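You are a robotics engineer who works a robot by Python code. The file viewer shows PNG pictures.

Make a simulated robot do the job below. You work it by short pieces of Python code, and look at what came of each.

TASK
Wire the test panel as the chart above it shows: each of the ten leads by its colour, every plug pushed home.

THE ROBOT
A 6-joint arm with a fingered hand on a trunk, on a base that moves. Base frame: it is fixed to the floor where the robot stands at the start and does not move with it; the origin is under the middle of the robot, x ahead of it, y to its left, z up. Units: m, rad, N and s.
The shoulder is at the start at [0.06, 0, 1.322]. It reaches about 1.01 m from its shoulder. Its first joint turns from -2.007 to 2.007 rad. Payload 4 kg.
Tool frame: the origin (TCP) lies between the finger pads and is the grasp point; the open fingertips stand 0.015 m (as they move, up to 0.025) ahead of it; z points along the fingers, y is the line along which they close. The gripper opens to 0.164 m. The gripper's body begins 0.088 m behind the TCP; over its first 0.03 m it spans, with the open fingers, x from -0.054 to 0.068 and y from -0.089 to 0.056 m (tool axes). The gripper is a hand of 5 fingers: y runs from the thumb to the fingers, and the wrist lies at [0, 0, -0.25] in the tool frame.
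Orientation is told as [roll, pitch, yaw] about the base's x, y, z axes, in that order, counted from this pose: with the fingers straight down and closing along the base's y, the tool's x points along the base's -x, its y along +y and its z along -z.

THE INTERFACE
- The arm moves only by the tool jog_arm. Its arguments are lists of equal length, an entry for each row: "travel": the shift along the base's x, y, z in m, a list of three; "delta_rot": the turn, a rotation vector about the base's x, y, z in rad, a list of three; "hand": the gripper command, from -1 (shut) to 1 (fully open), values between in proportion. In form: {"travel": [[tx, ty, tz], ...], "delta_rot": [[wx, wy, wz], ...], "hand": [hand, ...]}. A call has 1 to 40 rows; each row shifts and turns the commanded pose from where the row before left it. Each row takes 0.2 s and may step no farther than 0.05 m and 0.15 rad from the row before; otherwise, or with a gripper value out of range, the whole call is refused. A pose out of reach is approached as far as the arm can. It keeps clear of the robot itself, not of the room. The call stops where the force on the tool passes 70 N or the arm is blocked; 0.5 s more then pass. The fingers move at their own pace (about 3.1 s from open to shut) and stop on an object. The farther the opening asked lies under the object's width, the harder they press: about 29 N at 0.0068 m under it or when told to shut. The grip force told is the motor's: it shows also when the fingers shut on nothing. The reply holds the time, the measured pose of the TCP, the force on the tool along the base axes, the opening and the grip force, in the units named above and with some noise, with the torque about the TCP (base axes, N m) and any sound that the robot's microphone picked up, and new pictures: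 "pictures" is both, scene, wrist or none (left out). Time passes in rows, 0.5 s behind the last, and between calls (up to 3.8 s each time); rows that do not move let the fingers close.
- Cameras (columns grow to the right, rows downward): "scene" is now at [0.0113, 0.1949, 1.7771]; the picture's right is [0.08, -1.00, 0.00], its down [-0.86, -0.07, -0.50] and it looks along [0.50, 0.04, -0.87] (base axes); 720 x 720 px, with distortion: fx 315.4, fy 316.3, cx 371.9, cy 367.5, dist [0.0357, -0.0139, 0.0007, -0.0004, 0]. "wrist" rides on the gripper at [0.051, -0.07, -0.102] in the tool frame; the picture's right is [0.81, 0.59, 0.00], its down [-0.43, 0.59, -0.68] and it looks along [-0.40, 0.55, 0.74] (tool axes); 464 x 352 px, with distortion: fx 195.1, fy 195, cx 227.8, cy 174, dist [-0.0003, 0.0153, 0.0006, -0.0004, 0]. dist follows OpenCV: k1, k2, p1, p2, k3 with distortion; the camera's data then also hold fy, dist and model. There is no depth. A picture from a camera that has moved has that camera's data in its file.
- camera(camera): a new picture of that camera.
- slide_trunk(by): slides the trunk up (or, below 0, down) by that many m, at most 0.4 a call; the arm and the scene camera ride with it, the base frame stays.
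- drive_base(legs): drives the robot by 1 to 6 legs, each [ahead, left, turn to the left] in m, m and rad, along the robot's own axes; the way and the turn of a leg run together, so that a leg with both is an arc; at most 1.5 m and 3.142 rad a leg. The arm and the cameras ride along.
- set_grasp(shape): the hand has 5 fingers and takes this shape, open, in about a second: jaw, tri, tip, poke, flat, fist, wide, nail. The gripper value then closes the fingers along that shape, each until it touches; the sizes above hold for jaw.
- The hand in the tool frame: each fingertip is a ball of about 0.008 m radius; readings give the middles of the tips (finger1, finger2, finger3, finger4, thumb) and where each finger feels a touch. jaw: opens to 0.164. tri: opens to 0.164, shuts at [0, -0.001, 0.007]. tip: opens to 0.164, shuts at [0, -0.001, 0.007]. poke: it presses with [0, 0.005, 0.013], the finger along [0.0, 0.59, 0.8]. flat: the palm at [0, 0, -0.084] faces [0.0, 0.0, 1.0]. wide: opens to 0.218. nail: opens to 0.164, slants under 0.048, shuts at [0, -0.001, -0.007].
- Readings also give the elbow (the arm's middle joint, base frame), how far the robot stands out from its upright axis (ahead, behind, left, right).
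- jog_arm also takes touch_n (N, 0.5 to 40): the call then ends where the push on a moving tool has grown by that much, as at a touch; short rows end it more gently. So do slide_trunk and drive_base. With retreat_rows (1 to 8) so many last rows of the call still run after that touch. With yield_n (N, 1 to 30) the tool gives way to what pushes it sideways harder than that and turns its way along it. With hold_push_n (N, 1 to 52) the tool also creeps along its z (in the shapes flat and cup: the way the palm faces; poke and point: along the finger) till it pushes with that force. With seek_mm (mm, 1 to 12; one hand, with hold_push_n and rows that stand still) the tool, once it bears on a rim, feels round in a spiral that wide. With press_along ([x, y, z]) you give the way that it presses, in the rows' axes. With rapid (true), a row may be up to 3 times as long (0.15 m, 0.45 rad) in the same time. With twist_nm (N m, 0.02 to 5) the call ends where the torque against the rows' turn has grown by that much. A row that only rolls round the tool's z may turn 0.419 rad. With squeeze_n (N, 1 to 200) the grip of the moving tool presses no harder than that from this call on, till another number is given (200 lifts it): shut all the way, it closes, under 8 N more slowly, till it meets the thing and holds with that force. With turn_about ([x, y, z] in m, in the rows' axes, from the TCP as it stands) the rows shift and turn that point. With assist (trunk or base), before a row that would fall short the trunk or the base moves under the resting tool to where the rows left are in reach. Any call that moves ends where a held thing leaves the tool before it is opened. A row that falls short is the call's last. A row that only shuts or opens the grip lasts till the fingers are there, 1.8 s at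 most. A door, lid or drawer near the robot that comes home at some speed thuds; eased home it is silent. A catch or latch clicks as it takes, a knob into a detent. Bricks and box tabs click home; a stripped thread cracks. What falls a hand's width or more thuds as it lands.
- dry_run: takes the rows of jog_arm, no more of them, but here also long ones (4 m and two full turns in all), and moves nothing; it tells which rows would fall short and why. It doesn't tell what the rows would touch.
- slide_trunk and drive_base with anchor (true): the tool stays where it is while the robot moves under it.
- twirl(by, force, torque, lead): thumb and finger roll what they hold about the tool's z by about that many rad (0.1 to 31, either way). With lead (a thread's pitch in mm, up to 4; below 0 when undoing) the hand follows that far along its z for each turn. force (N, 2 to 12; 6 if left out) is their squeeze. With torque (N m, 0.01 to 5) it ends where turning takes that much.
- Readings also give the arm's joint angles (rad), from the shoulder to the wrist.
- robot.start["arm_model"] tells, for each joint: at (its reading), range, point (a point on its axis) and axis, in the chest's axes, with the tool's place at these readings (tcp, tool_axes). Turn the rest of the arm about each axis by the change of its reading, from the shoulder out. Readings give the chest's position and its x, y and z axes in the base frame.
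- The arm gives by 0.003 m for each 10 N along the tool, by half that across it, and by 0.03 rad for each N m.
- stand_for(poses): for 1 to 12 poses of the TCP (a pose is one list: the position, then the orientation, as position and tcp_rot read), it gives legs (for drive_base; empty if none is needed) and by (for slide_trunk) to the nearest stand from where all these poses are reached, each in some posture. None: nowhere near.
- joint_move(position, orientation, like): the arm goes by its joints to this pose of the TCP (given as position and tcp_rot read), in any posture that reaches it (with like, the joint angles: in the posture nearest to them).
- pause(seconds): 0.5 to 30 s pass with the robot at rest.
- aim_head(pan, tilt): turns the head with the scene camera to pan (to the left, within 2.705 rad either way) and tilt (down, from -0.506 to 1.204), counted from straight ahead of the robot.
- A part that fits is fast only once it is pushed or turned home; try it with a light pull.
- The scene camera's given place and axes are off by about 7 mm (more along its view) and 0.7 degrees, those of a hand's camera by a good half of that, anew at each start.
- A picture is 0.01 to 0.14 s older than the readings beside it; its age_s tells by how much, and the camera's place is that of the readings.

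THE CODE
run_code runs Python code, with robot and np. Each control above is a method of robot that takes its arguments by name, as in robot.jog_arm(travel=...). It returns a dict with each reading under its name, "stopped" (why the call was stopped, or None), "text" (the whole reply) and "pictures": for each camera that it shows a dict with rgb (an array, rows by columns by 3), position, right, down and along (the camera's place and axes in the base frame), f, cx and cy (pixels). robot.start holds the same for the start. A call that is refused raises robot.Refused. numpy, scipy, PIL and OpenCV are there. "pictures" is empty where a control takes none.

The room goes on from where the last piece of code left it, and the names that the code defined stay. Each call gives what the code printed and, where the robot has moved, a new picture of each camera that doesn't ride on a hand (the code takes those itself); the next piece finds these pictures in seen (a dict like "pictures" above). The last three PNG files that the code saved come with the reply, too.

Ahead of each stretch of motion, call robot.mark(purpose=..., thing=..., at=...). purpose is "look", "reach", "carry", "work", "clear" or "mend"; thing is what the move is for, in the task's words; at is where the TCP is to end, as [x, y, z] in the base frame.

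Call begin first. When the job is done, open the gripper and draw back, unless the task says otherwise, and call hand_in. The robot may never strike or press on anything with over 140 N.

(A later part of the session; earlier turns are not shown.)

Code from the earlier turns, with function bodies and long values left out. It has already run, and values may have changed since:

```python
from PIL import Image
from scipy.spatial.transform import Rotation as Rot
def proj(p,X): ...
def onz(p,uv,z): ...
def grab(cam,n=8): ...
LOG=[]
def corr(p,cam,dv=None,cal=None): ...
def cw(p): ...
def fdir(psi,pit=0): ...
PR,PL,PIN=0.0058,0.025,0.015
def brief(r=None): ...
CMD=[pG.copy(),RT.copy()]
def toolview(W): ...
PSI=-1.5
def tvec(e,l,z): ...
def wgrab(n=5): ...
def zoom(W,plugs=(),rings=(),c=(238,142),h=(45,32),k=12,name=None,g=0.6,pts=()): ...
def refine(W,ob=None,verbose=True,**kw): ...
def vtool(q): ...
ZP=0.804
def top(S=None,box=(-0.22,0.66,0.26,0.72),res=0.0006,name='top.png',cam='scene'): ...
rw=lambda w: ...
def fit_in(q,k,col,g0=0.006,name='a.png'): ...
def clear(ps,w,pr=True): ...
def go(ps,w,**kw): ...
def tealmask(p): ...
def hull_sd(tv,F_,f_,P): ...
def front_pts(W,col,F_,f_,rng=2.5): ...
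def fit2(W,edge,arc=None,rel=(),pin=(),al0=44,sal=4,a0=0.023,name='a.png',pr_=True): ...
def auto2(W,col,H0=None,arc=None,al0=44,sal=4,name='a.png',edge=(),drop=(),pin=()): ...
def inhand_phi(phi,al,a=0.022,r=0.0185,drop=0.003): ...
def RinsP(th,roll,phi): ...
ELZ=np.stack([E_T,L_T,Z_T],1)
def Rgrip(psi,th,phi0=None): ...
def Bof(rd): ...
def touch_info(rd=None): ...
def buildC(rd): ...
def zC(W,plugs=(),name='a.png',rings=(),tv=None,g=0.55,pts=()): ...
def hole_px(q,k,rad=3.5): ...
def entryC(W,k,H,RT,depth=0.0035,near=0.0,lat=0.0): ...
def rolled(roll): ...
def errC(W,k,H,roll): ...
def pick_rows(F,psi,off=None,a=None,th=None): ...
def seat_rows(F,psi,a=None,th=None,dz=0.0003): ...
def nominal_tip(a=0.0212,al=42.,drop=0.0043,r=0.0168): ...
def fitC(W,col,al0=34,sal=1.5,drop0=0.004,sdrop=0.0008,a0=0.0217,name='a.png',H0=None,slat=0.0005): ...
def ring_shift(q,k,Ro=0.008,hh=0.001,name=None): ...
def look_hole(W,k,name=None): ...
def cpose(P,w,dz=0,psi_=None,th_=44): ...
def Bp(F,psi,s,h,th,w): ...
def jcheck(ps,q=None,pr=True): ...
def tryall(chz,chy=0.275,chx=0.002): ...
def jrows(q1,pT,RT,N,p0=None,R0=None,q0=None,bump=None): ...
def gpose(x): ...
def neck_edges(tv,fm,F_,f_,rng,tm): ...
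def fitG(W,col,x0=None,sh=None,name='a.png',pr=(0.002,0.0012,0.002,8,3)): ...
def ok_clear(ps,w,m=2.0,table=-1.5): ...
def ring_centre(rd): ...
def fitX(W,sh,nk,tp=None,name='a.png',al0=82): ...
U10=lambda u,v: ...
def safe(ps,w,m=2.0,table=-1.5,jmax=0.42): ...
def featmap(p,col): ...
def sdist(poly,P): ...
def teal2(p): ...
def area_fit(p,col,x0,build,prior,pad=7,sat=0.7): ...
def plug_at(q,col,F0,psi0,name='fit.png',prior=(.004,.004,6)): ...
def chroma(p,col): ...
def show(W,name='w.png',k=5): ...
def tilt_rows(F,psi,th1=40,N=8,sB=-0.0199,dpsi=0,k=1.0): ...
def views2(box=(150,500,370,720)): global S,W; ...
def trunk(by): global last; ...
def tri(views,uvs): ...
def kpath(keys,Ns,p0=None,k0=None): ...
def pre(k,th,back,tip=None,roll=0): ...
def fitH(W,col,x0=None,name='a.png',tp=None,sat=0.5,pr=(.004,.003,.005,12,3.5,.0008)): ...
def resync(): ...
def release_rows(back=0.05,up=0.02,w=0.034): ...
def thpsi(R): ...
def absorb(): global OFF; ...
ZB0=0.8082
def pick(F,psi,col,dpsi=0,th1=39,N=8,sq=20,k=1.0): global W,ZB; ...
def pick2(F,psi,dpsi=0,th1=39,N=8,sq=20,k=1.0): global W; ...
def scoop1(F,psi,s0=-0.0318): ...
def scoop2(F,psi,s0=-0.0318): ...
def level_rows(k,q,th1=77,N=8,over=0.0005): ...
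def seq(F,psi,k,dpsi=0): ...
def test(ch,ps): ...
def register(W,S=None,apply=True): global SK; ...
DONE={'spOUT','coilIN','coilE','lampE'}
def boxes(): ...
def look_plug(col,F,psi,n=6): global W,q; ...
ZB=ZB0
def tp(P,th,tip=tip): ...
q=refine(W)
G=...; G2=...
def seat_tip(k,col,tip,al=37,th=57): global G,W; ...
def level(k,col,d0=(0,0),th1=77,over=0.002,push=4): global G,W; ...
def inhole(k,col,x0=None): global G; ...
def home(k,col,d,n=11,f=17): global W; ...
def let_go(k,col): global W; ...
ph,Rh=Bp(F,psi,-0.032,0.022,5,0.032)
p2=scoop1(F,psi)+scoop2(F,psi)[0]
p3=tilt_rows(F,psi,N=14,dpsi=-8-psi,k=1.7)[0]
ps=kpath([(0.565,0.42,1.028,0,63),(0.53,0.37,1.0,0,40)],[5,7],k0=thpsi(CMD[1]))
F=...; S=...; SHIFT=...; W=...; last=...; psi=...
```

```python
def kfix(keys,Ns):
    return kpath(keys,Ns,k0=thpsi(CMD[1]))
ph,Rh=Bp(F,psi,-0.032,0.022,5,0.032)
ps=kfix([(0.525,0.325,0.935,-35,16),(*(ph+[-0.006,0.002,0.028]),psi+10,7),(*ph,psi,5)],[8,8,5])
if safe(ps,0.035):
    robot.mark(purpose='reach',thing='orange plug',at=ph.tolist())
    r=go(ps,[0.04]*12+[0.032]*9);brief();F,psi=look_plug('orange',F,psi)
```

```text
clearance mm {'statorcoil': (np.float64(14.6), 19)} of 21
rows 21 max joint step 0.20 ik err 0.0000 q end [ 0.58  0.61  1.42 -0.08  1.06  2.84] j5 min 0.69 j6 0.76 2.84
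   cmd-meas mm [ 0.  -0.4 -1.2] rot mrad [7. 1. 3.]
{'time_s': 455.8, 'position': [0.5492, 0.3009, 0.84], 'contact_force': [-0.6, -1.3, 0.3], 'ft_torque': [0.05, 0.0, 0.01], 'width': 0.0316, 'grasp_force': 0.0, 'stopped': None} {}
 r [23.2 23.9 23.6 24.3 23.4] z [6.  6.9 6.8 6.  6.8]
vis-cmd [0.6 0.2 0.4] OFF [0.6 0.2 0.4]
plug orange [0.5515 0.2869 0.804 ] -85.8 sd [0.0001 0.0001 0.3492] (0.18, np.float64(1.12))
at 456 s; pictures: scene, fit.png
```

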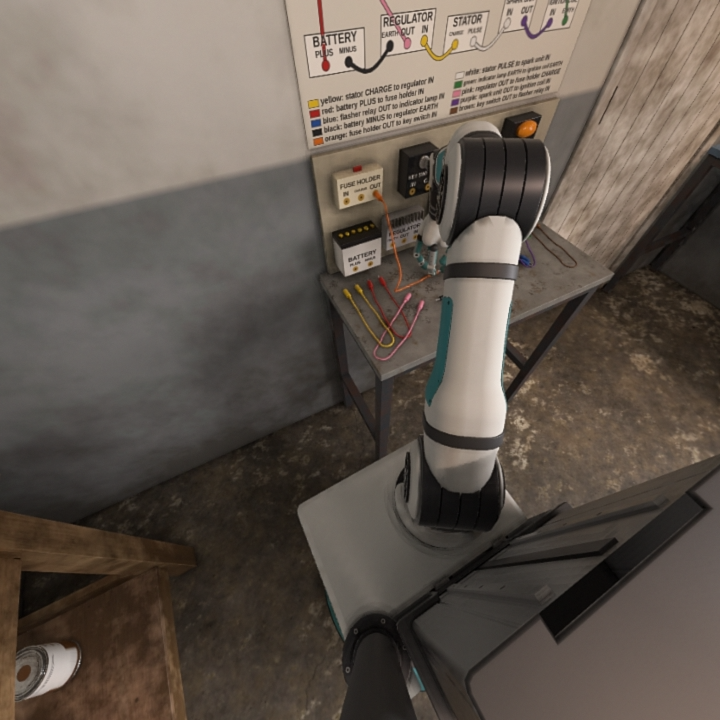

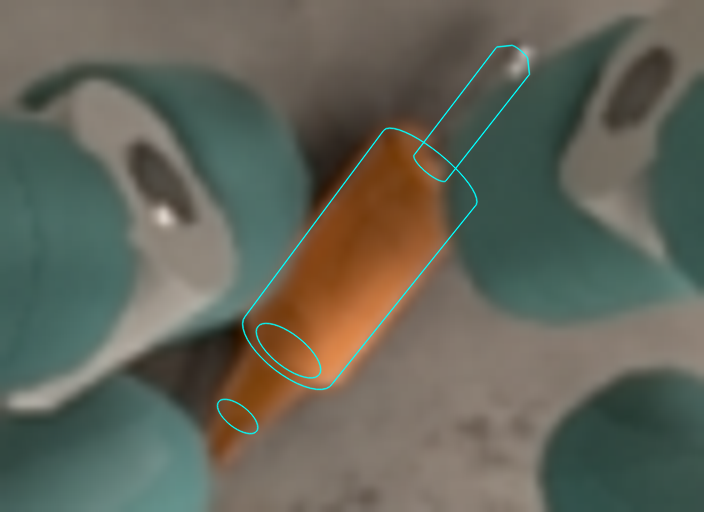

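```python
def pick1(F,psi,col):
    global W,ZB
    ZB=ZB0-0.0003
    ps=scoop1(F,psi);ps+=ps[-1:];robot.mark(purpose='reach',thing=col+' plug',at=ps[-1][0].tolist())
    r=go(ps,0.032,squeeze_n=4.5);fz=r.get('mean force',r['contact_force'])[2];print(r['position'],r['contact_force'],fz);touch_info()
    for it in range(3):
        t=r.get('touch') or [None]*5
        if fz>=2.6 or (fz>2 and (t[2] or t[3])): break
        ZB-=0.0009;r=go([scoop1(F,psi)[-1]]*3,0.032);fz=r.get('mean force',r['contact_force'])[2];print(r['position'],r['contact_force'],fz);touch_info()
    return fz
fz=pick1(F,psi,'orange');W1=W=wgrab(6);q1=cw(W);print(vtool(q1)[0],CMD[0])
q1['position']=q1['position']+(CMD[0]+[0,0,fz*0.0003]-vtool(q1)[0])*0.5
def seesaw(x):
    f=fdir(psi+x[2],-x[1]);up=np.cross(f,np.cross([0,0,1.],f));return np.r_[F[:2]+x[0]*fdir(psi)[:2]+x[3]*fdir(psi+90)[:2],ZP-PR]+PR*up,f
o=area_fit(q1,'orange',[0,8,0,0],seesaw,[0.002,8,1.5,0.0004]);print(o)
zoom(q1,[seesaw(o[0]),(F,fdir(psi))],c=(226,160),h=(40,36),k=10,name='a.png');
```

```text
cmd-meas mm [-0.1 -0.5 -1.5] rot mrad [10.  1.  2.]
[0.5506, 0.3007, 0.8182] [0.5, -2.2, 2.9] 2.88
T [-19.1 -13.9   6.8] [-19.8  14.    6. ] r [23.2 23.9 23.6 24.3 23.4] g 0.1 | o1 [ 0.3 -0.9  8.5]
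[0.5495 0.3003 0.8182] [0.5505 0.3002 0.8167]
(array([-0.0006, -4.1035,  7.8673, -0.0014]), array([0.0002, 1.6227, 0.6274, 0.0001]), 0.14, np.float64(1.69))
at 458 s; pictures: scene, a.png
```

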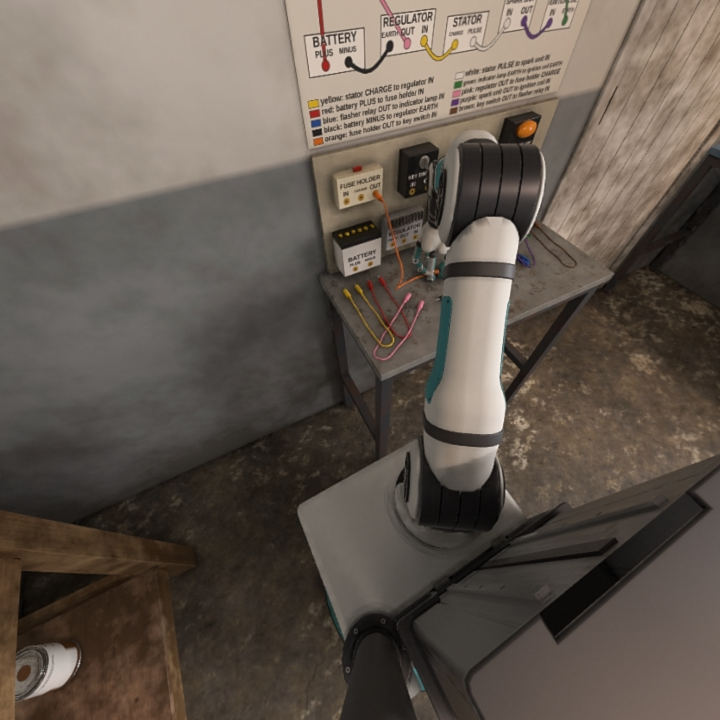

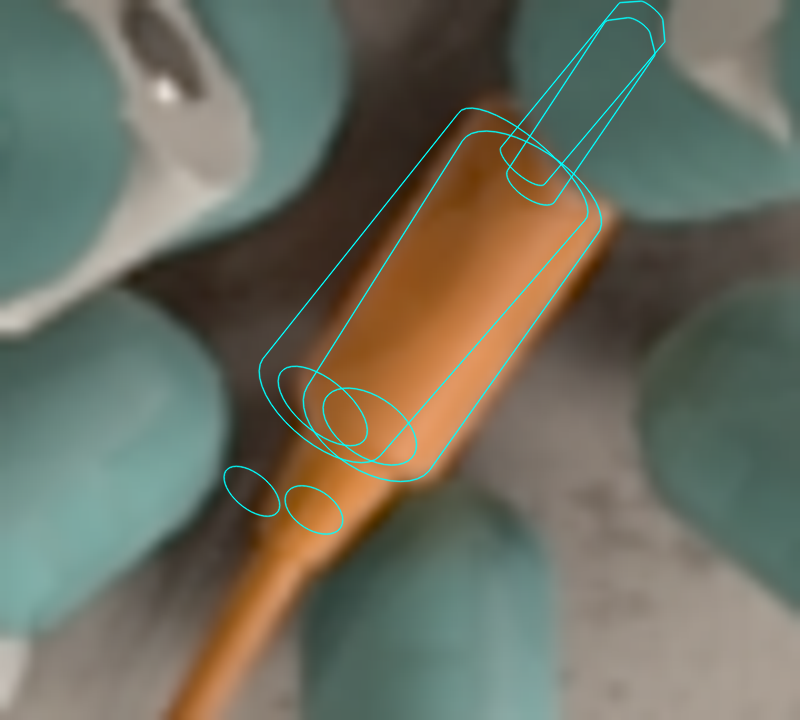

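```python
TH0=5.2
def scoop1(F,psi,s0=-0.0318):
    return [Bp(F,psi,s0,h,th,0.0316) for h,th in((0.012,5),(0.007,5),(0.004,5.1),(0.002,TH0),(0.0005,TH0),(0.0005,TH0))]
def scoop2(F,psi,s0=-0.0318):
    sf=s0+1.809*rw(0.032)*np.cos(np.radians(5));ps=[];ws=[]
    for w,th,df,h in((0.0285,5.5,0,0.0005),(0.025,6.1,0.0003,0.0006),(0.0205,7.3,0.001,0.0009),(0.0205,8.5,0.0013,0.0012)):
        ps.append(Bp(F,psi,sf+df-1.809*rw(w)*np.cos(np.radians(th)),h,th,w));ws.append(w)
    return ps,ws
def pick15(F,psi):
    global W
    ps,ws=scoop2(F,psi);r=go(ps,ws,squeeze_n=4.5);print(r['position'],r['contact_force'],r['width']);touch_info()
    t=r.get('touch') or [None]*5;T=np.array(r['fingertips']);rr=np.hypot(T[:,0],T[:,1])
    if r['grasp_force']<3 or not(t[0] and t[2] and t[3]) or rr[2:4].max()>0.0205 or rr[0]<0.0168 or (t[2][2]-T[2,2]+t[3][2]-T[3,2])/2>0.0018:
        W=wgrab(3);show(W);print('STOP 2');return False
    return True
ZB-=0.0011;F=F-0.0005*fdir(psi+90)
r=go([scoop1(F,psi)[-1]]*3,0.032);print(r['position'],r.get('mean force'));touch_info()
if pick15(F,psi): print(pick2(F,psi,dpsi=-12-psi,N=14,k=1.6,sq=12))
```

```text
cmd-meas mm [-0.3  0.4 -1. ] rot mrad [ 6.  2. -1.]
[0.5503, 0.2999, 0.817] [0.38, -1.0, 4.98]
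T [-19.3 -13.6   6.6] [-19.8  14.    6. ] r [24.5 23.9 23.6 24.3 23.4] g 0.0 | o1 [-2.2 -2.1  9.2] | o3 [-1.3  4.4  9.8] | o4 [-1.4 -4.3  9.5]
   cmd-meas mm [ 0.3 -2.2 -0. ] rot mrad [ 2.  4. -2.]
[0.5502, 0.2956, 0.8171] [0.2, 0.8, 0.5] 0.0281
T [-13.6 -11.2   4.6] [-14.   10.9   5.2] r [20.2 16.1 17.7 17.7 17.6] g 4.6 | o1 [-5.1  1.2  4.6] | o3 [2.1 5.4 0.3] | o4 [ 3.2 -4.6 -0.3]
clearance mm {'statorcoil': (np.float64(12.0), 0), 'table': (np.float64(-0.1), 13)} of 14
rows 14 max joint step 0.39 ik err 0.0000 q end [0.72 0.39 1.96 1.08 0.35 0.42] j5 min 0.35 j6 0.42 2.81
Traceback (most recent call last):
  File "code226", line 18, in <module>
    if pick15(F,psi): print(pick2(F,psi,dpsi=-12-psi,N=14,k=1.6,sq=12))
                            ~~~~~^^^^^^^^^^^^^^^^^^^^^^^^^^^^^^^^^^^^^
  File "code186", line 23, in pick2
    r=go(ps,ws,squeeze_n=7);print(r['position'],r['contact_force'],r['width']);touch_info()
  File "code65", line 6, in go
    r=jog(tr,dr,h,**kw)
  File "code12", line 6, in jog
    r=robot.jog_arm(travel=[list(map(float,t)) for t in tr],delta_rot=[list(map(float,t)) for t in dr],hand=[float(h) for h in hand],**kw);last=r;LOG.append(r)
Refused: row 4 steps farther than a row can; nothing moved
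at 460 s; pictures: scene
```

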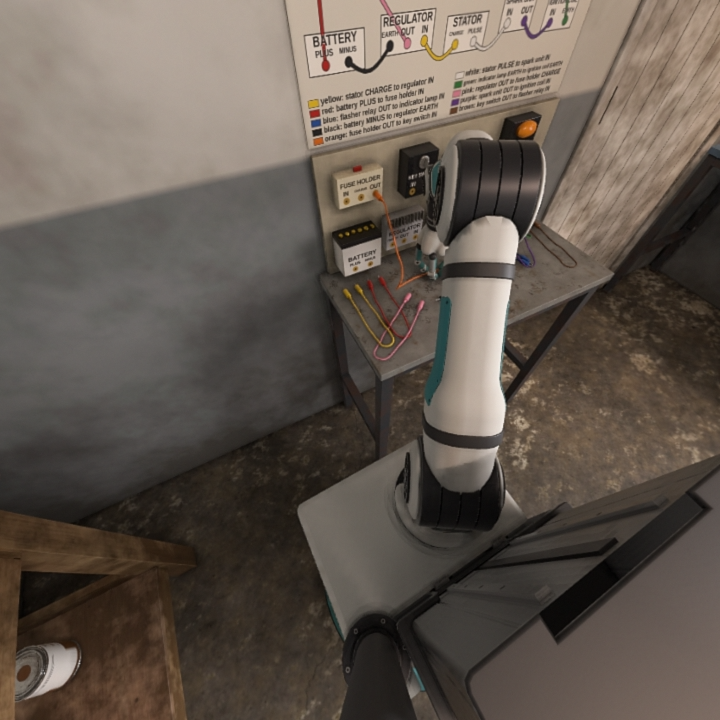

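```python
_safe=safe
def safe(ps,w,**kw):
    al=list(ps);mr=max(np.linalg.norm(Rot.from_matrix(b[1]@a[1].T).as_rotvec()) for a,b in zip(al[:-1],al[1:]));mp=max(np.linalg.norm(b[0]-a[0]) for a,b in zip(al[:-1],al[1:]))
    if mr>0.148 or mp>0.049: print('rows too long',mr,mp);return False
    return _safe(ps,w,**kw)
print(pick2(F,psi,dpsi=70,N=16,k=1.4,sq=12))
```

```text
clearance mm {'statorcoil': (np.float64(12.3), 0), 'table': (np.float64(-0.1), 15)} of 16
rows 16 max joint step 0.32 ik err 0.0000 q end [0.7  0.38 1.97 1.07 0.3  0.49] j5 min 0.30 j6 0.49 2.83
   cmd-meas mm [0.6 0.1 0.8] rot mrad [0. 3. 1.]
[0.5555, 0.3047, 0.8217] [-0.2, -1.0, 0.2] 0.0277
T [-11.4 -10.3   3.4] [-12.6  10.3   4.6] r [18.3 12.7 15.4 16.3 14.7] g 6.6 | o1 [-2.3  0.7  7.7] | o2 [-2.3  6.2  2.8] | o3 [2.8 5.7 0. ] | o4 [ 3.9 -4.5 -0.6]
   cmd-meas mm [ 1.2 -2.6 -0.3] rot mrad [0. 3. 1.]
[0.5549, 0.3074, 0.8231] [0.2, 0.3, -0.2] 0.0277
T [-9.8 -8.9  2.4] [-11.7  10.3   2.5] r [18.1 11.6 13.3 15.6 12.5] g 12.5 | o1 [-2.3  2.1  7.6] | o2 [-2.1  5.   2.9] | o3 [ 2.3  3.6 -0.6] | o4 [ 4.3 -3.7  0.9] | o5 [-2.6 -4.6  1.1]
True
at 467 s; pictures: scene, w.png
```

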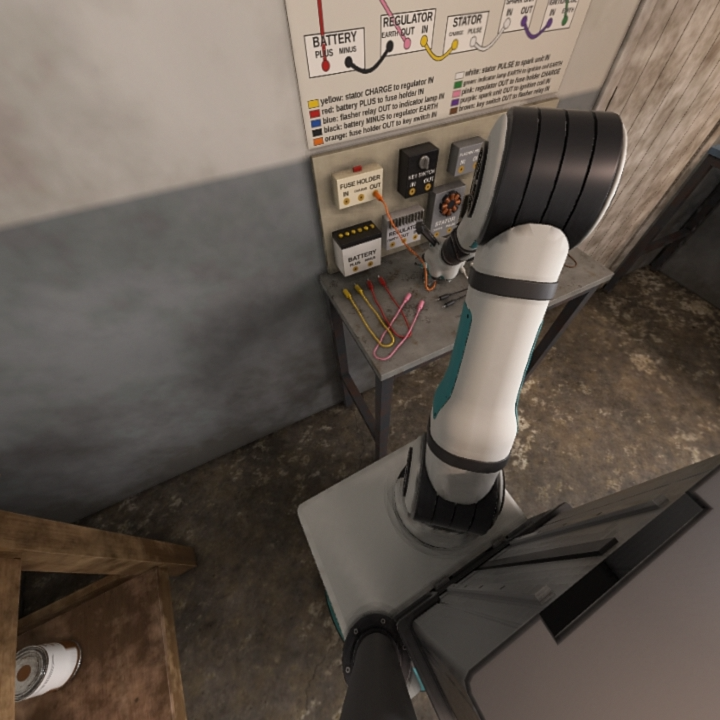

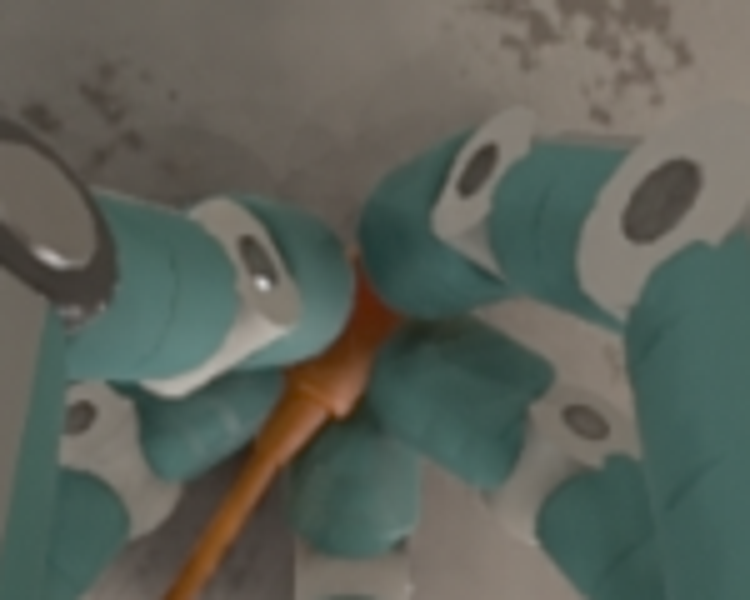

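```python
ZB=ZB0
for k_ in('keyIN',):
    print(clear([pre(k_,57,-0.002)],0.012,pr=False),clear([pre(k_,77,-0.014,tvec(0.008,0.001,0.034))],0.009,pr=False),clear([pre(k_,77,-0.008,tvec(0.008,0.001,0.034))],0.03,pr=False))
def to_socket(k,col,keys,Ns,th=57):
    global W,G,G2
    pe,Re=pre(k,th,0.015);ps=kfix(keys+[(*pe,PSI,th)],Ns)
    if not safe(ps,0.012): return False
    robot.mark(purpose='carry',thing=col+' plug',at=pe.tolist())
    r=go(ps,0.0);print(r['position'],r['contact_force'],r['stopped']);touch_info()
    W=wgrab(6);look_hole(W,k);G=fitH(W,col,[-0.005,0.001,0.0,42,0]);G2=fitG(W,col,name=None)
    Image.fromarray(np.clip(255*(W['rgbf']/255)**0.75,0,255).astype(np.uint8)).resize((696,528),Image.BICUBIC).save('w.png');return True
to_socket('keyIN','orange',[(0.553,0.315,0.87,-12,42),(0.562,0.335,0.965,-4,52)],[4,5,6])
```

```text
{'keyIN': (np.float64(7.4), 0), 'keybarrel': (np.float64(9.7), 0)} {'keyIN': (np.float64(2.2), 0), 'keybarrel': (np.float64(11.1), 0)} {'keyIN': (np.float64(5.8), 0), 'keybarrel': (np.float64(9.2), 0)}
clearance mm {'table': (np.float64(5.7), 0)} of 15
rows 15 max joint step 0.05 ik err 0.0000 q end [0.73 0.19 1.92 1.31 0.59 0.19] j5 min 0.30 j6 0.19 0.5
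   cmd-meas mm [ 0.1 -1.1  0.5] rot mrad [ 4.  1. -3.]
[0.5987, 0.3389, 0.9936] [-0.2, 0.4, -1.4] None
T [-10.9  -9.2   3. ] [-11.7  10.3   2.5] r [18.1 11.6 14.2 15.6 12.5] g 12.0 | o1 [-1.8  2.1  7.1] | o2 [-2.1  4.7  3.8] | o3 [ 3.8  4.1 -2.1] | o4 [ 5.5 -3.8  1.4] | o5 [-3.2 -4.7  1. ]
ring [1.4 1.8] [0.16 0.13] 48 hole [2.1 2.3] 35
refine ['flOUT', 'keyIN'] [-1.4 -1.3 -0.5  0.3 -0.3  0.1] max res 0.5
shoulder [-5.3  1.5 -0. ] alpha 43.1 yaw -8.7 D 12.0 tip [22.9 -4.4 26.3] sd [1.3 1.  1.4] a 18.5 [-0.3  0.5  0.6 -2.1  0.5] dil 0.49
shoulder [-5.4  0.8  1.5] alpha 41.2 yaw -6.6 D 12.6 tip [23.8 -3.7 27. ] sd up 1.4 lat 1.4 a_pair 28.6 below 4.9 8 [-0.6  0.1  1.1 -0.9]
at 470 s; pictures: scene, a.png, w.png
```

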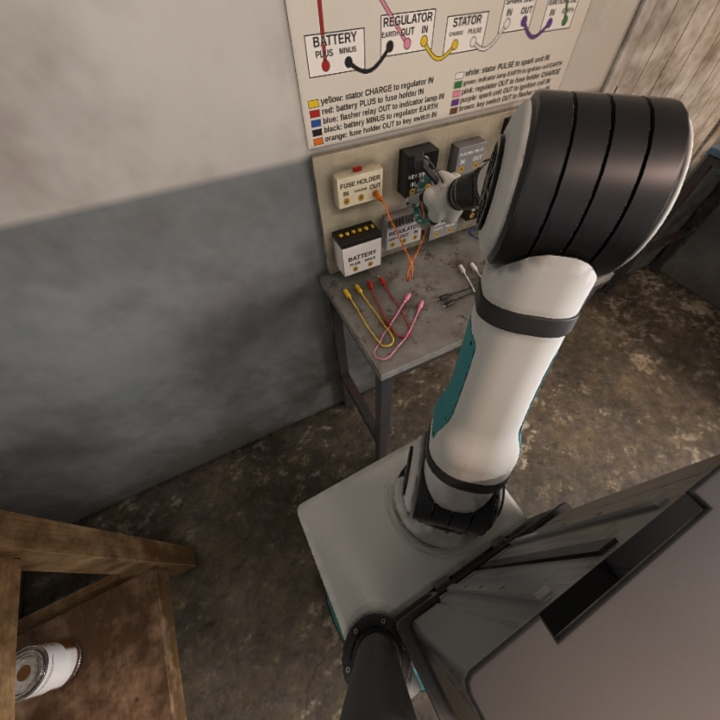

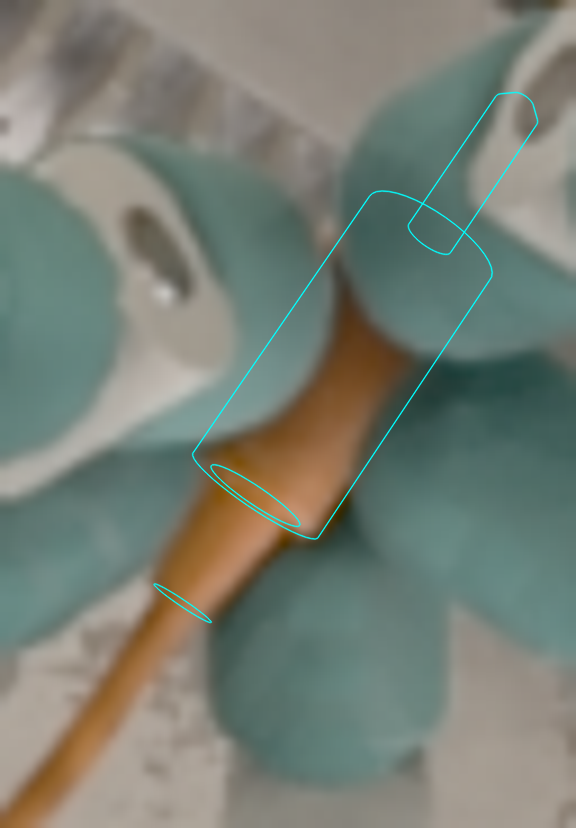

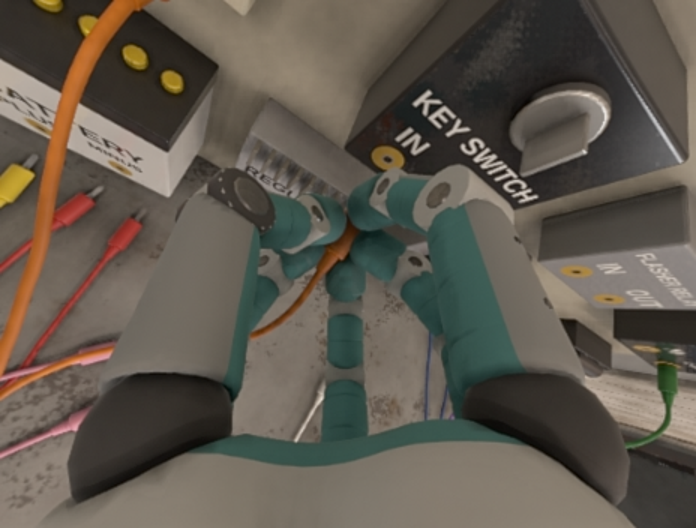

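```python
T=np.array(last['fingertips'])@ELZ*1e3;print(T.round(1));print((np.array(last['touch'])@ELZ*1e3).round(1))
for r_ in LOG[-3:]: print((np.array(r_['fingertips'])@ELZ*1e3)[:,1].round(1))
a=zoom(toolview(W),[],c=(228,155),h=(28,40),k=11,g=0.5);b=zoom(toolview(W),[gpose([-0.0053,0.001,0.001,39,0])],c=(228,155),h=(28,40),k=11,g=0.5);Image.fromarray(np.hstack([a,b])).save('a.png')
```

```text
[[ 18.1   0.3   5.9]
 [  4.3 -10.8   1. ]
 [-10.9  -9.2   3. ]
 [-11.7  10.3   2.5]
 [  4.   11.9   2.1]]
[[16.2  2.4 13. ]
 [ 2.2 -6.1  4.8]
 [-7.1 -5.1  0.9]
 [-6.2  6.5  3.9]
 [ 0.7  7.1  3.1]]
[  0.1 -12.  -10.3  10.3  14.2]
[  0.3 -10.8  -8.9  10.3  11.9]
[  0.3 -10.8  -9.2  10.3  11.9]
at 470 s; pictures: a.png
```

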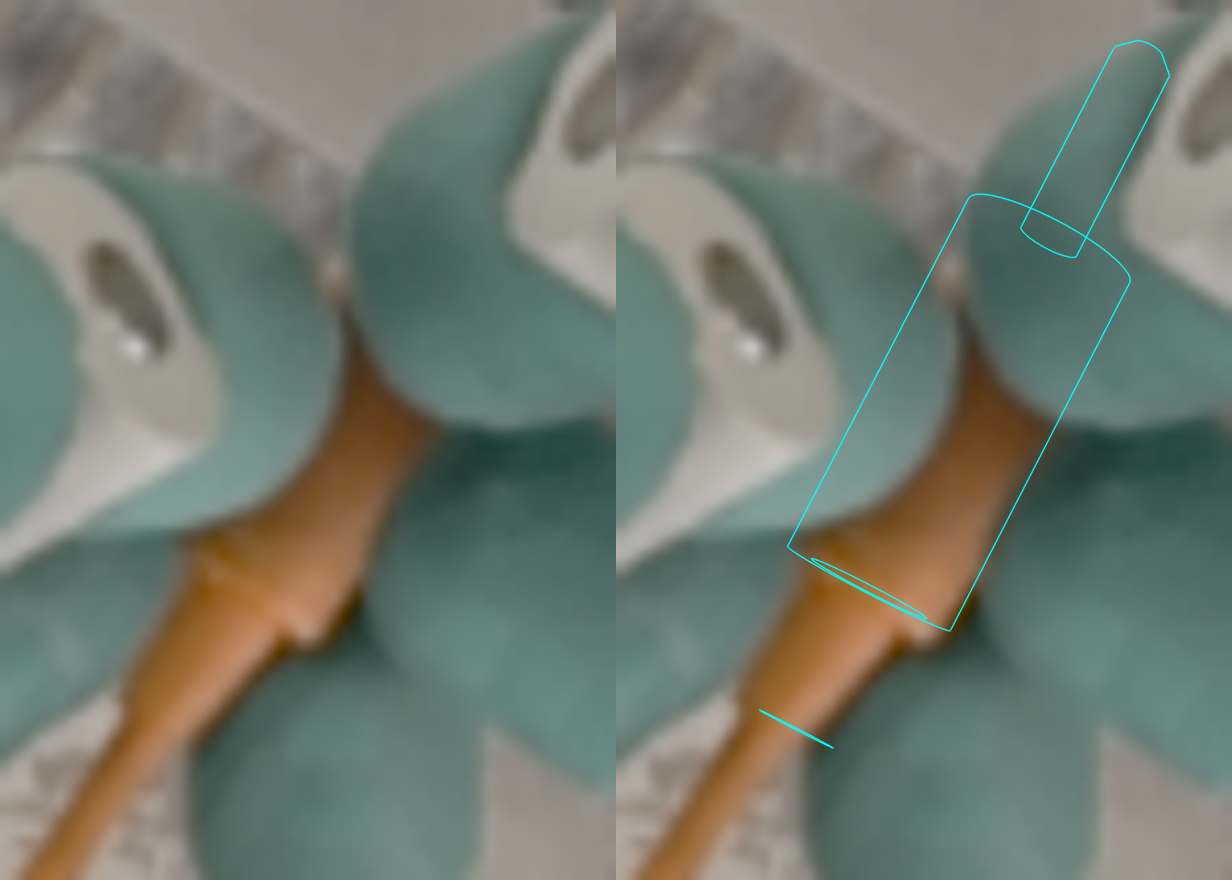

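```python
tip=tvec(0.0243,-0.002,0.0255)
seat_tip('keyIN','orange',tip,al=38)
```

```text
clearance mm {'keyIN': (np.float64(4.9), 6), 'keybarrel': (np.float64(6.7), 6)} of 7
rows 7 max joint step 0.01 ik err 0.0000 q end [0.7  0.23 1.86 1.3  0.58 0.22] j5 min 0.58 j6 0.19 0.22
   cmd-meas mm [ 0.   0.1 -0. ] rot mrad [ 4.  1. -3.]
[0.6145, 0.3366, 0.9957] [-0.5, 0.3, -0.2] stopped in row 7: 
T [-10.9  -9.2   3. ] [-11.7  10.3   2.5] r [17.6 10.6 14.2 15.6 12.5] g 12.3 | o1 [-2.3  1.4  9.1] | o2 [-1.6  3.2  4.9] | o3 [ 3.   4.  -2.6] | o4 [ 4.5 -3.3 -0.7] | o5 [-3.2 -4.7  2.3]
ring [2.2 2.7] [0.24 0.2 ] 18 hole [1.3 4.7] 14
refine ['keyIN'] [-1.4 -1.7 -0.2  0.4 -0.3 -0.1] max res 0.4
tip: in 1.8 up -0.4 left -1.0 | if on the face: up 1.9 left 0.1 | if at hole height: in 1.5 left -0.8 | B back 36.8 up -17.3 left 1.3 | plug pitch 18.7 yaw 0.3
at 472 s; pictures: scene, a.png
```

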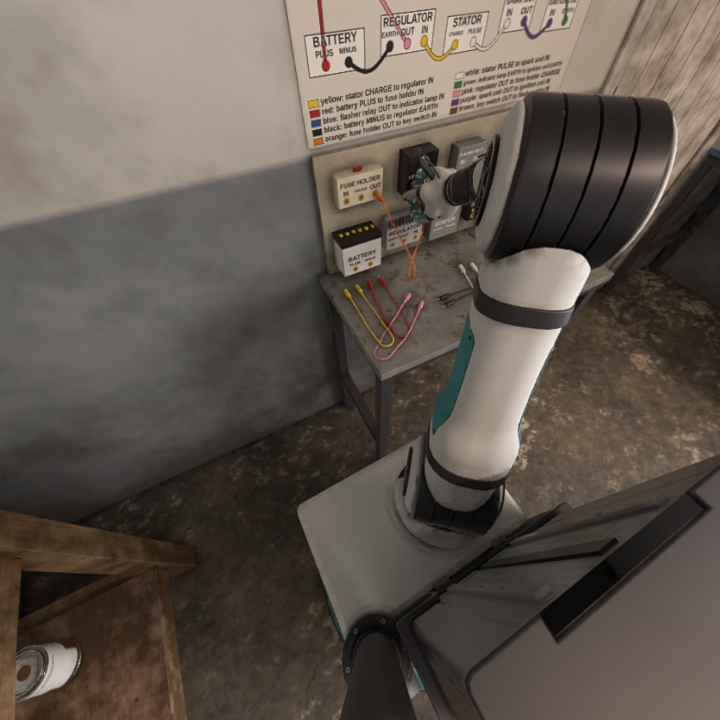

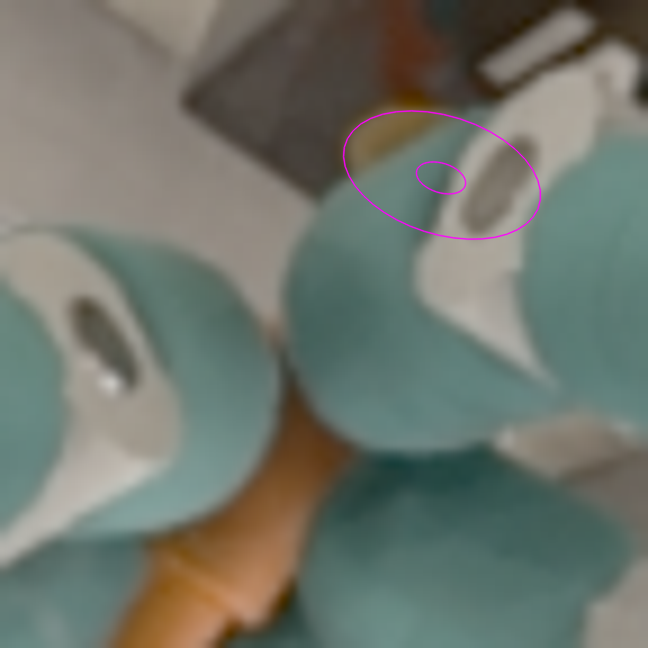

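```python
fl=level('keyIN','orange',over=0.003);print(fl)
if fl and not last['stopped']:
    d=inhole('keyIN','orange');print(d)
```

```text
shift [-0.  -1.5  8.1]
   cmd-meas mm [0. 0. 0.] rot mrad [6. 0. 3.]
[0.6177, 0.335, 1.0024] [-3.0, 0.4, -0.3] None 0.0273
T [-9.  -6.9  0.9] [-10.1   8.5   2. ] r [11.6 11.6 11.3 13.2 14.1] g 12.2 | o1 [-5.9  0.7  0.9] | o2 [-1.9  6.6  1.5] | o3 [ 3.8  4.2 -0.8] | o4 [ 4.8 -4.  -0.9] | o5 [-2.9 -6.1  0. ]
ring [1.2 1.3] [0.58 0.2 ] 13 hole [ 3.  -1.4] 5
refine ['batM', 'stPU', 'keyIN'] [-1.  -0.3 -0.1  0.2 -0.7 -0.3] max res 1.2
shoulder [-2.3  1.3 -4.9] alpha 70.2 yaw 0.2 D 12.0 tip [10.9  1.4 31.8] sd [2.6 1.4 1.1] a 18.0 [-1.2  1.1 -0.5  0.1  0.7] dil 0.76
tip: in 3.7 up 5.5 left -1.3 | if on the face: up 8.3 left 0.3 | if at hole height: in 11.0 left -4.3 | B back 30.5 up -7.3 left -1.9 | plug pitch 6.7 yaw 0.2
True
shoulder [-1.4  1.8 -5.4] alpha 80.1 yaw -2.0 D 12.2 tip [ 5.3  0.4 33. ] sd [0.6 0.6 0.7] a 17.7 [-0.5  1.3 -0.2 -0.3  0.6] dil 0.72
shoulder back 35.3 up 2.1 left -0.9
[ 0.      0.0009 -0.0021]
at 474 s; pictures: scene, a.png
```

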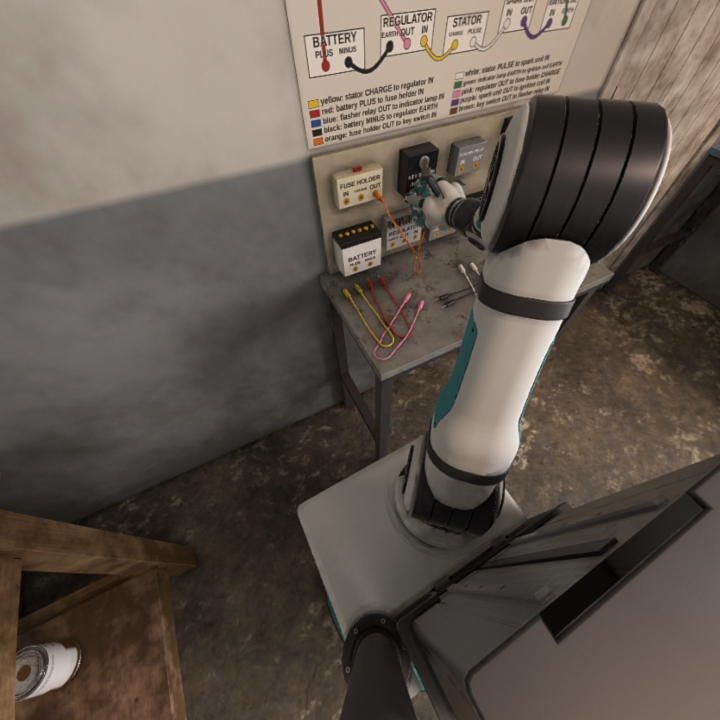

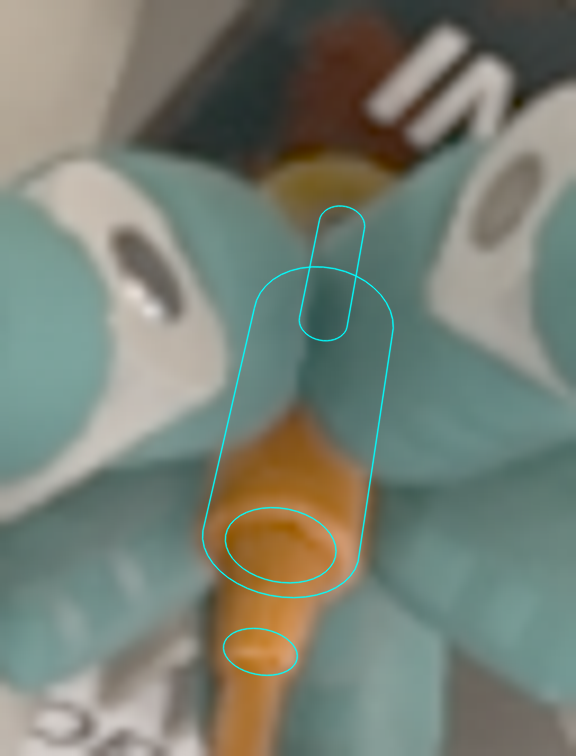

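```python
if home('keyIN','orange',d*0.8):
    let_go('keyIN','orange');S,_=top(box=(0.05,0.6,0.29,0.68),res=0.0005)
```

```text
cmd-meas mm [0. 0. 0.] rot mrad [-4.  6. -1.]
[0.63, 0.3353, 1.0037] [-14.7, 0.2, 0.2] None HEARD snap
T [-8.  -6.4  0.5] [-10.1   8.5   2. ] r [10.5 10.4 10.3 13.2 12.4] g 15.6 | o1 [-4.9  0.8  0.7] | o2 [-2.1  5.3 -0.6] | o3 [ 2.7  3.8 -0.6] | o4 [ 4.1 -2.8 -1.2] | o5 [-3.2 -5.1  0.2]
   cmd-meas mm [-1.  -0.8  2.2] rot mrad [-3.  5.  1.]
[0.6044, 0.3369, 1.0034] [0.8, -0.4, 0.5]
gap,yaw,pitch (array([-0.0042, 14.6977, 19.2667]), array([0.0007, 6.2633, 9.2133]), [25], 0.48)
at 478 s; pictures: scene, b.png, top.png
```

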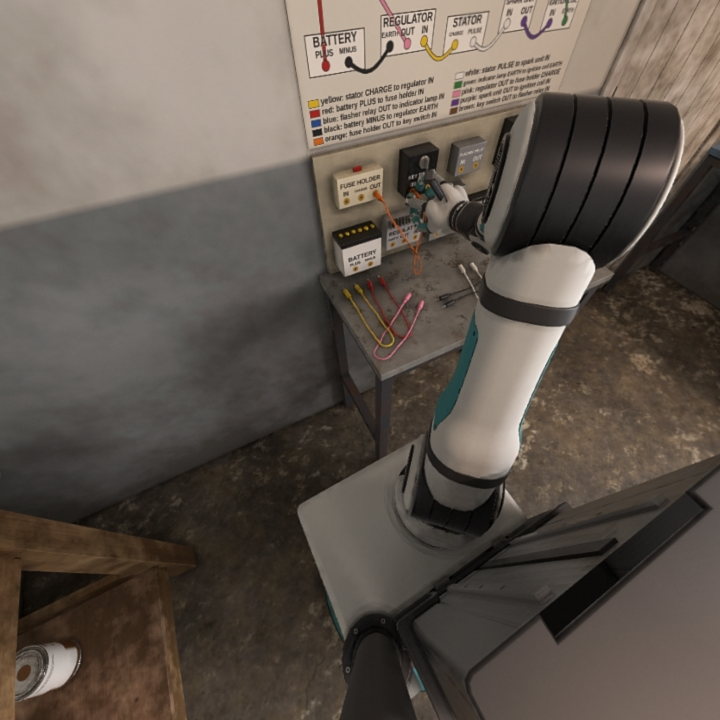

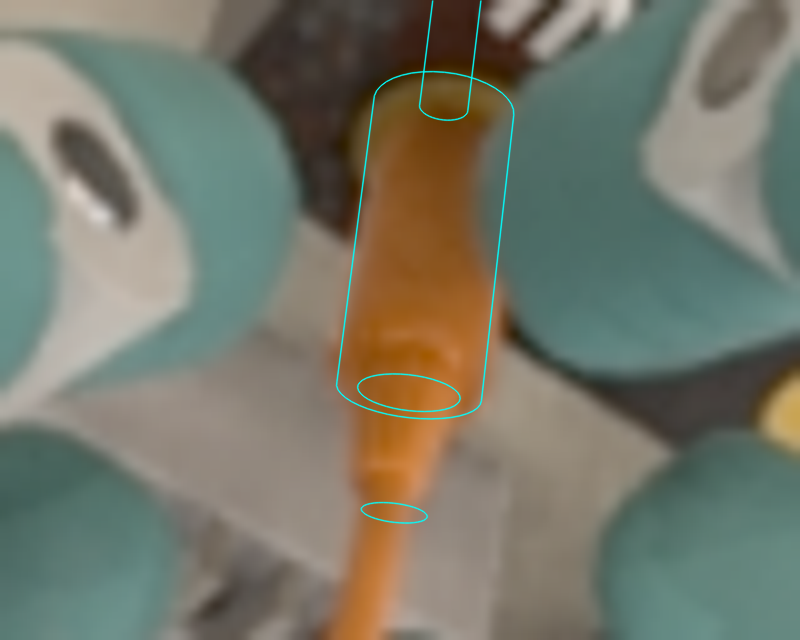

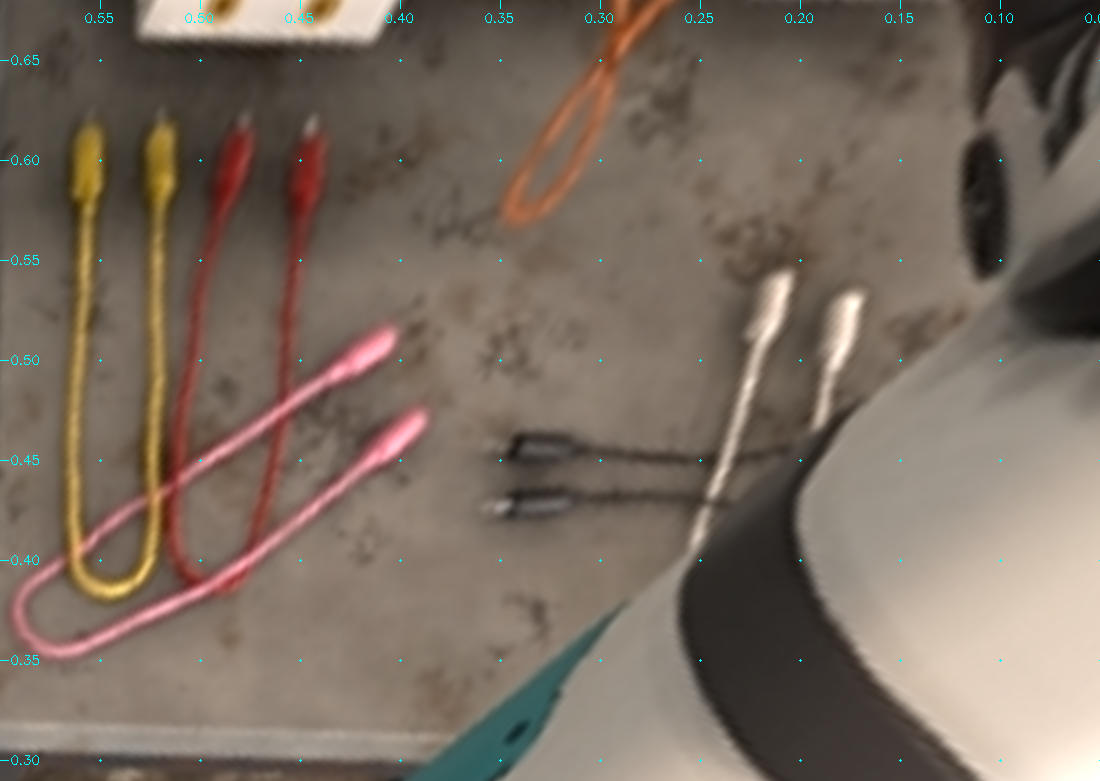

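```python
F,psi=plug_at(corr(S,'scene'),'white',np.array([0.535,0.175]),-15,name=None)
ph,Rh=Bp(F,psi,-0.032,0.022,5,0.032)
ps=kfix([(0.56,0.32,1.012,-2,66),(0.525,0.235,0.945,-8,32),(*(ph+[-0.005,0.008,0.03]),psi,10),(*ph,psi,5)],[4,6,6,4])
if safe(ps,0.036):
    robot.mark(purpose='reach',thing='white plug',at=ph.tolist())
    r=go(ps,[0.04]*12+[0.032]*8);brief();F,psi=look_plug('white',F,psi)
    Image.fromarray(np.clip(255*(W['rgbf']/255)**0.75,0,255).astype(np.uint8)).resize((928,704),Image.BICUBIC).save('w.png')
```

```text
plug white [0.5298 0.1754 0.804 ] -12.6 sd [0.0009 0.0008 2.2254] (0.11, np.float64(-0.05))
clearance mm {} of 20
rows 20 max joint step 0.20 ik err 0.0000 q end [0.8  0.75 1.18 0.05 1.13 1.28] j5 min 0.68 j6 -0.45 1.28
   cmd-meas mm [-0.7  3.8  0.4] rot mrad [-2. 10. 10.]
{'time_s': 482.1, 'position': [0.5173, 0.1745, 0.8384], 'contact_force': [-0.2, 0.6, -0.5], 'ft_torque': [0.0, -0.01, -0.01], 'width': 0.0321, 'grasp_force': 0.0, 'stopped': None} {}
 r [22.9 24.5 22.8 24.1 24.2] z [7.4 7.7 7.2 6.  5.9]
vis-cmd [ 0.9 -2.6 -0.3] OFF [ 0.9 -2.6 -0.3]
plug white [0.5261 0.1806 0.804 ] -12.4 sd [0.0002 0.0002 0.4855] (0.3, np.float64(-0.29))
at 482 s; pictures: scene, fit.png, w.png
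```

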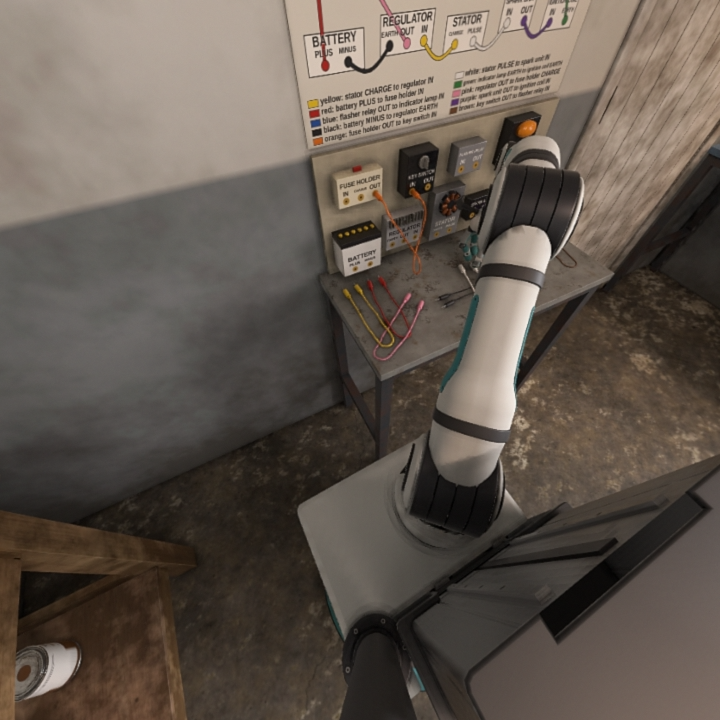

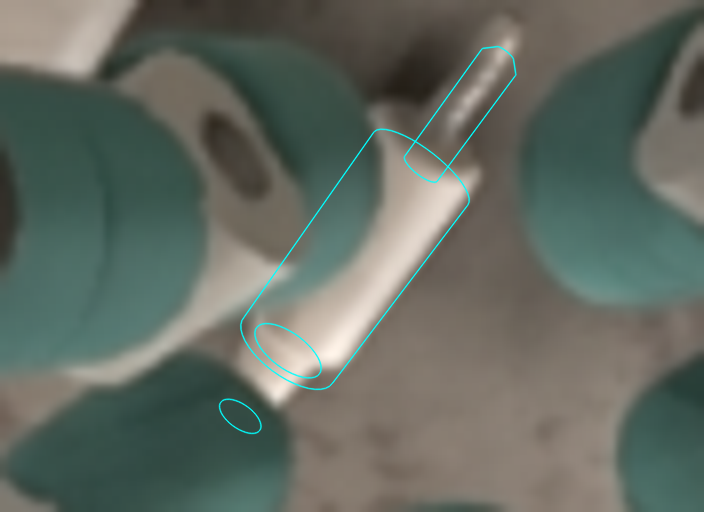

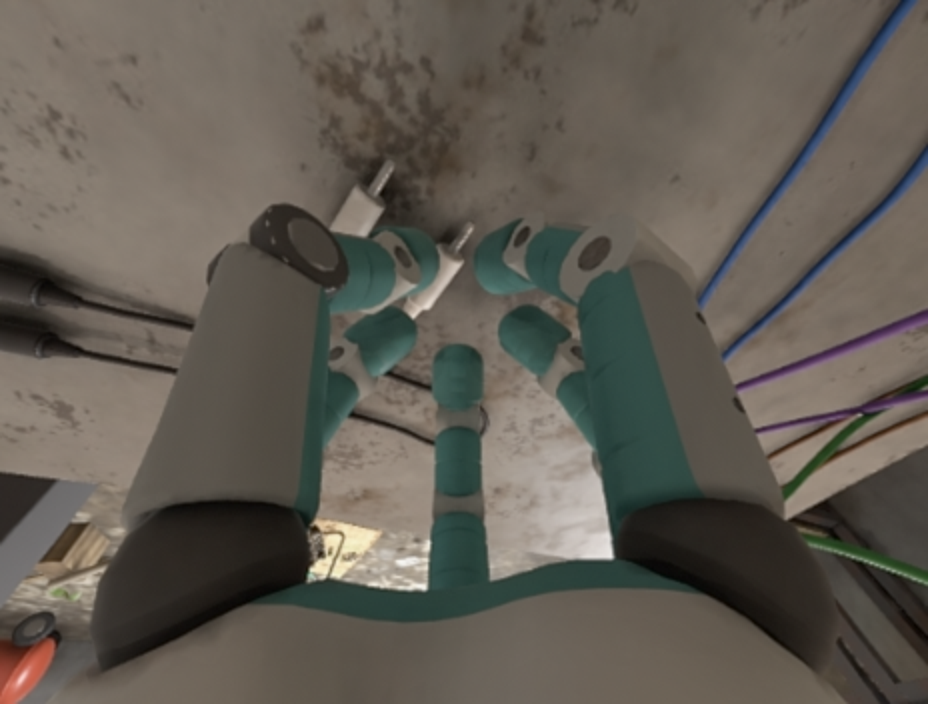

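```python
def nudge(F,psi,du,dv,dpsi=0,k=8,name='fit.png'):
    F2=onz(q,proj(q,F)+np.array([du,dv])/k,ZP);print(F2,((F2-F)*1e3).round(1))
    if name: zoom(q,[(F2,fdir(psi+dpsi))],c=proj(q,F-0.012*fdir(psi)),h=(44,32),k=8,g=0.7,name=name)
    return F2,psi+dpsi
F,psi=nudge(F,psi,7,-24)
def pick1(F,psi,col):
    global W,ZB
    ZB=ZB0-0.0008
    ps=scoop1(F,psi);ps+=ps[-1:];robot.mark(purpose='reach',thing=col+' plug',at=ps[-1][0].tolist())
    r=go(ps,0.032,squeeze_n=4.5);fz=r.get('mean force',r['contact_force'])[2];print(r['position'],r['contact_force'],fz);touch_info()
    for it in range(3):
        t=r.get('touch') or [None]*5
        if fz>=5.5 or (fz>2.8 and (t[2] or t[3])): break
        ZB-=0.0009;r=go([scoop1(F,psi)[-1]]*3,0.032);fz=r.get('mean force',r['contact_force'])[2];print(r['position'],r['contact_force'],fz);touch_info()
    t=r.get('touch') or [None]*5
    if fz>6: ZB+=(fz-5)*0.0003
    if fz>10 or not t[0] or t[1] or t[4] or not(t[2] or t[3]):
        W=wgrab(3);show(W);print('STOP 1');return False
    return True
def pick(F,psi,col,dpsi=0,N=8,k=1.0,sq=12):
    global ZB
    ok=pick1(F,psi,col) and pick15(F,psi) and pick2(F,psi,dpsi=dpsi,N=N,k=k,sq=sq)
    if ok: ZB=ZB0
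    return ok
print(pick(F,psi,'white'))
```

```text
[0.5286 0.181  0.804 ] [2.6 0.3 0. ]
   cmd-meas mm [ 0.8 -0.5 -0.9] rot mrad [6. 1. 0.]
[0.5147, 0.1844, 0.8175] [-0.7, 0.0, 1.2] 2.49
T [-18.5 -13.5   7.2] [-20.1  13.3   6. ] r [22.6 24.5 22.8 24.1 24.2] g 0.1 | o1 [-1.   0.2  8.2]
   cmd-meas mm [ 0.8 -0.2 -1.7] rot mrad [6. 1. 0.]
[0.5147, 0.1841, 0.8174] [0.2, -0.5, 4.0] 3.52
T [-18.5 -13.5   7.2] [-20.1  13.3   6. ] r [24.3 24.5 22.8 24.1 24.2] g 0.1 | o1 [-0.9 -1.7  7.2]
   cmd-meas mm [ 0.6 -0.1 -2.2] rot mrad [7. 2. 0.]
[0.5149, 0.184, 0.817] [0.7, 0.3, 5.0] 4.76
T [-18.5 -13.5   7.2] [-20.1  13.3   6. ] r [23.9 24.5 22.8 24.1 24.2] g 0.0 | o1 [-1.3 -1.4  8.3] | o3 [-3.8  5.7  9.1]
   cmd-meas mm [ 3.  -1.4 -0.7] rot mrad [-0. -1.  1.]
[0.5192, 0.1838, 0.8166] [0.7, -1.0, 1.6] 0.0291
T [-15.  -12.6   5.3] [-13.9  12.4   5.1] r [19.1 15.5 19.6 18.7 19.4] g 4.3 | o1 [-5.2 -0.1  5.4] | o3 [ 1.4  6.4 -1. ] | o4 [ 0.8 -7.1  0.3]
clearance mm {'table': (np.float64(-1.3), 7)} of 8
rows 8 max joint step 0.16 ik err 0.0000 q end [0.93 0.54 1.74 0.97 0.52 0.39] j5 min 0.52 j6 0.39 1.22
   cmd-meas mm [ 1.4  0.  -0.4] rot mrad [-3. -1.  4.]
[0.5145, 0.1837, 0.8217] [0.1, -0.5, -1.0] 0.0283
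T [-12.4 -10.9   4. ] [-11.8  11.    4.7] r [16.1 11.7 16.5 16.1 17. ] g 7.0 | o1 [-3.1  1.7  7.5] | o3 [ 1.2  5.  -2.6] | o4 [ 0.1 -4.9  0. ]
   cmd-meas mm [ 2.  -0.7 -0.3] rot mrad [-3. -1.  4.]
[0.5139, 0.1844, 0.8219] [0.6, 0.5, 0.4] 0.0274
T [-10.5 -10.4   3.3] [-10.7  11.1   2.9] r [14.9 10.2 14.8 15.4 12.7] g 12.0 | o1 [-1.9 -0.3  7. ] | o2 [-2.1  3.8  2.9] | o3 [ 2.4  4.4 -2.7] | o4 [ 1.7 -4.8 -1.2]
True
at 490 s; pictures: scene, fit.png, w.png
```

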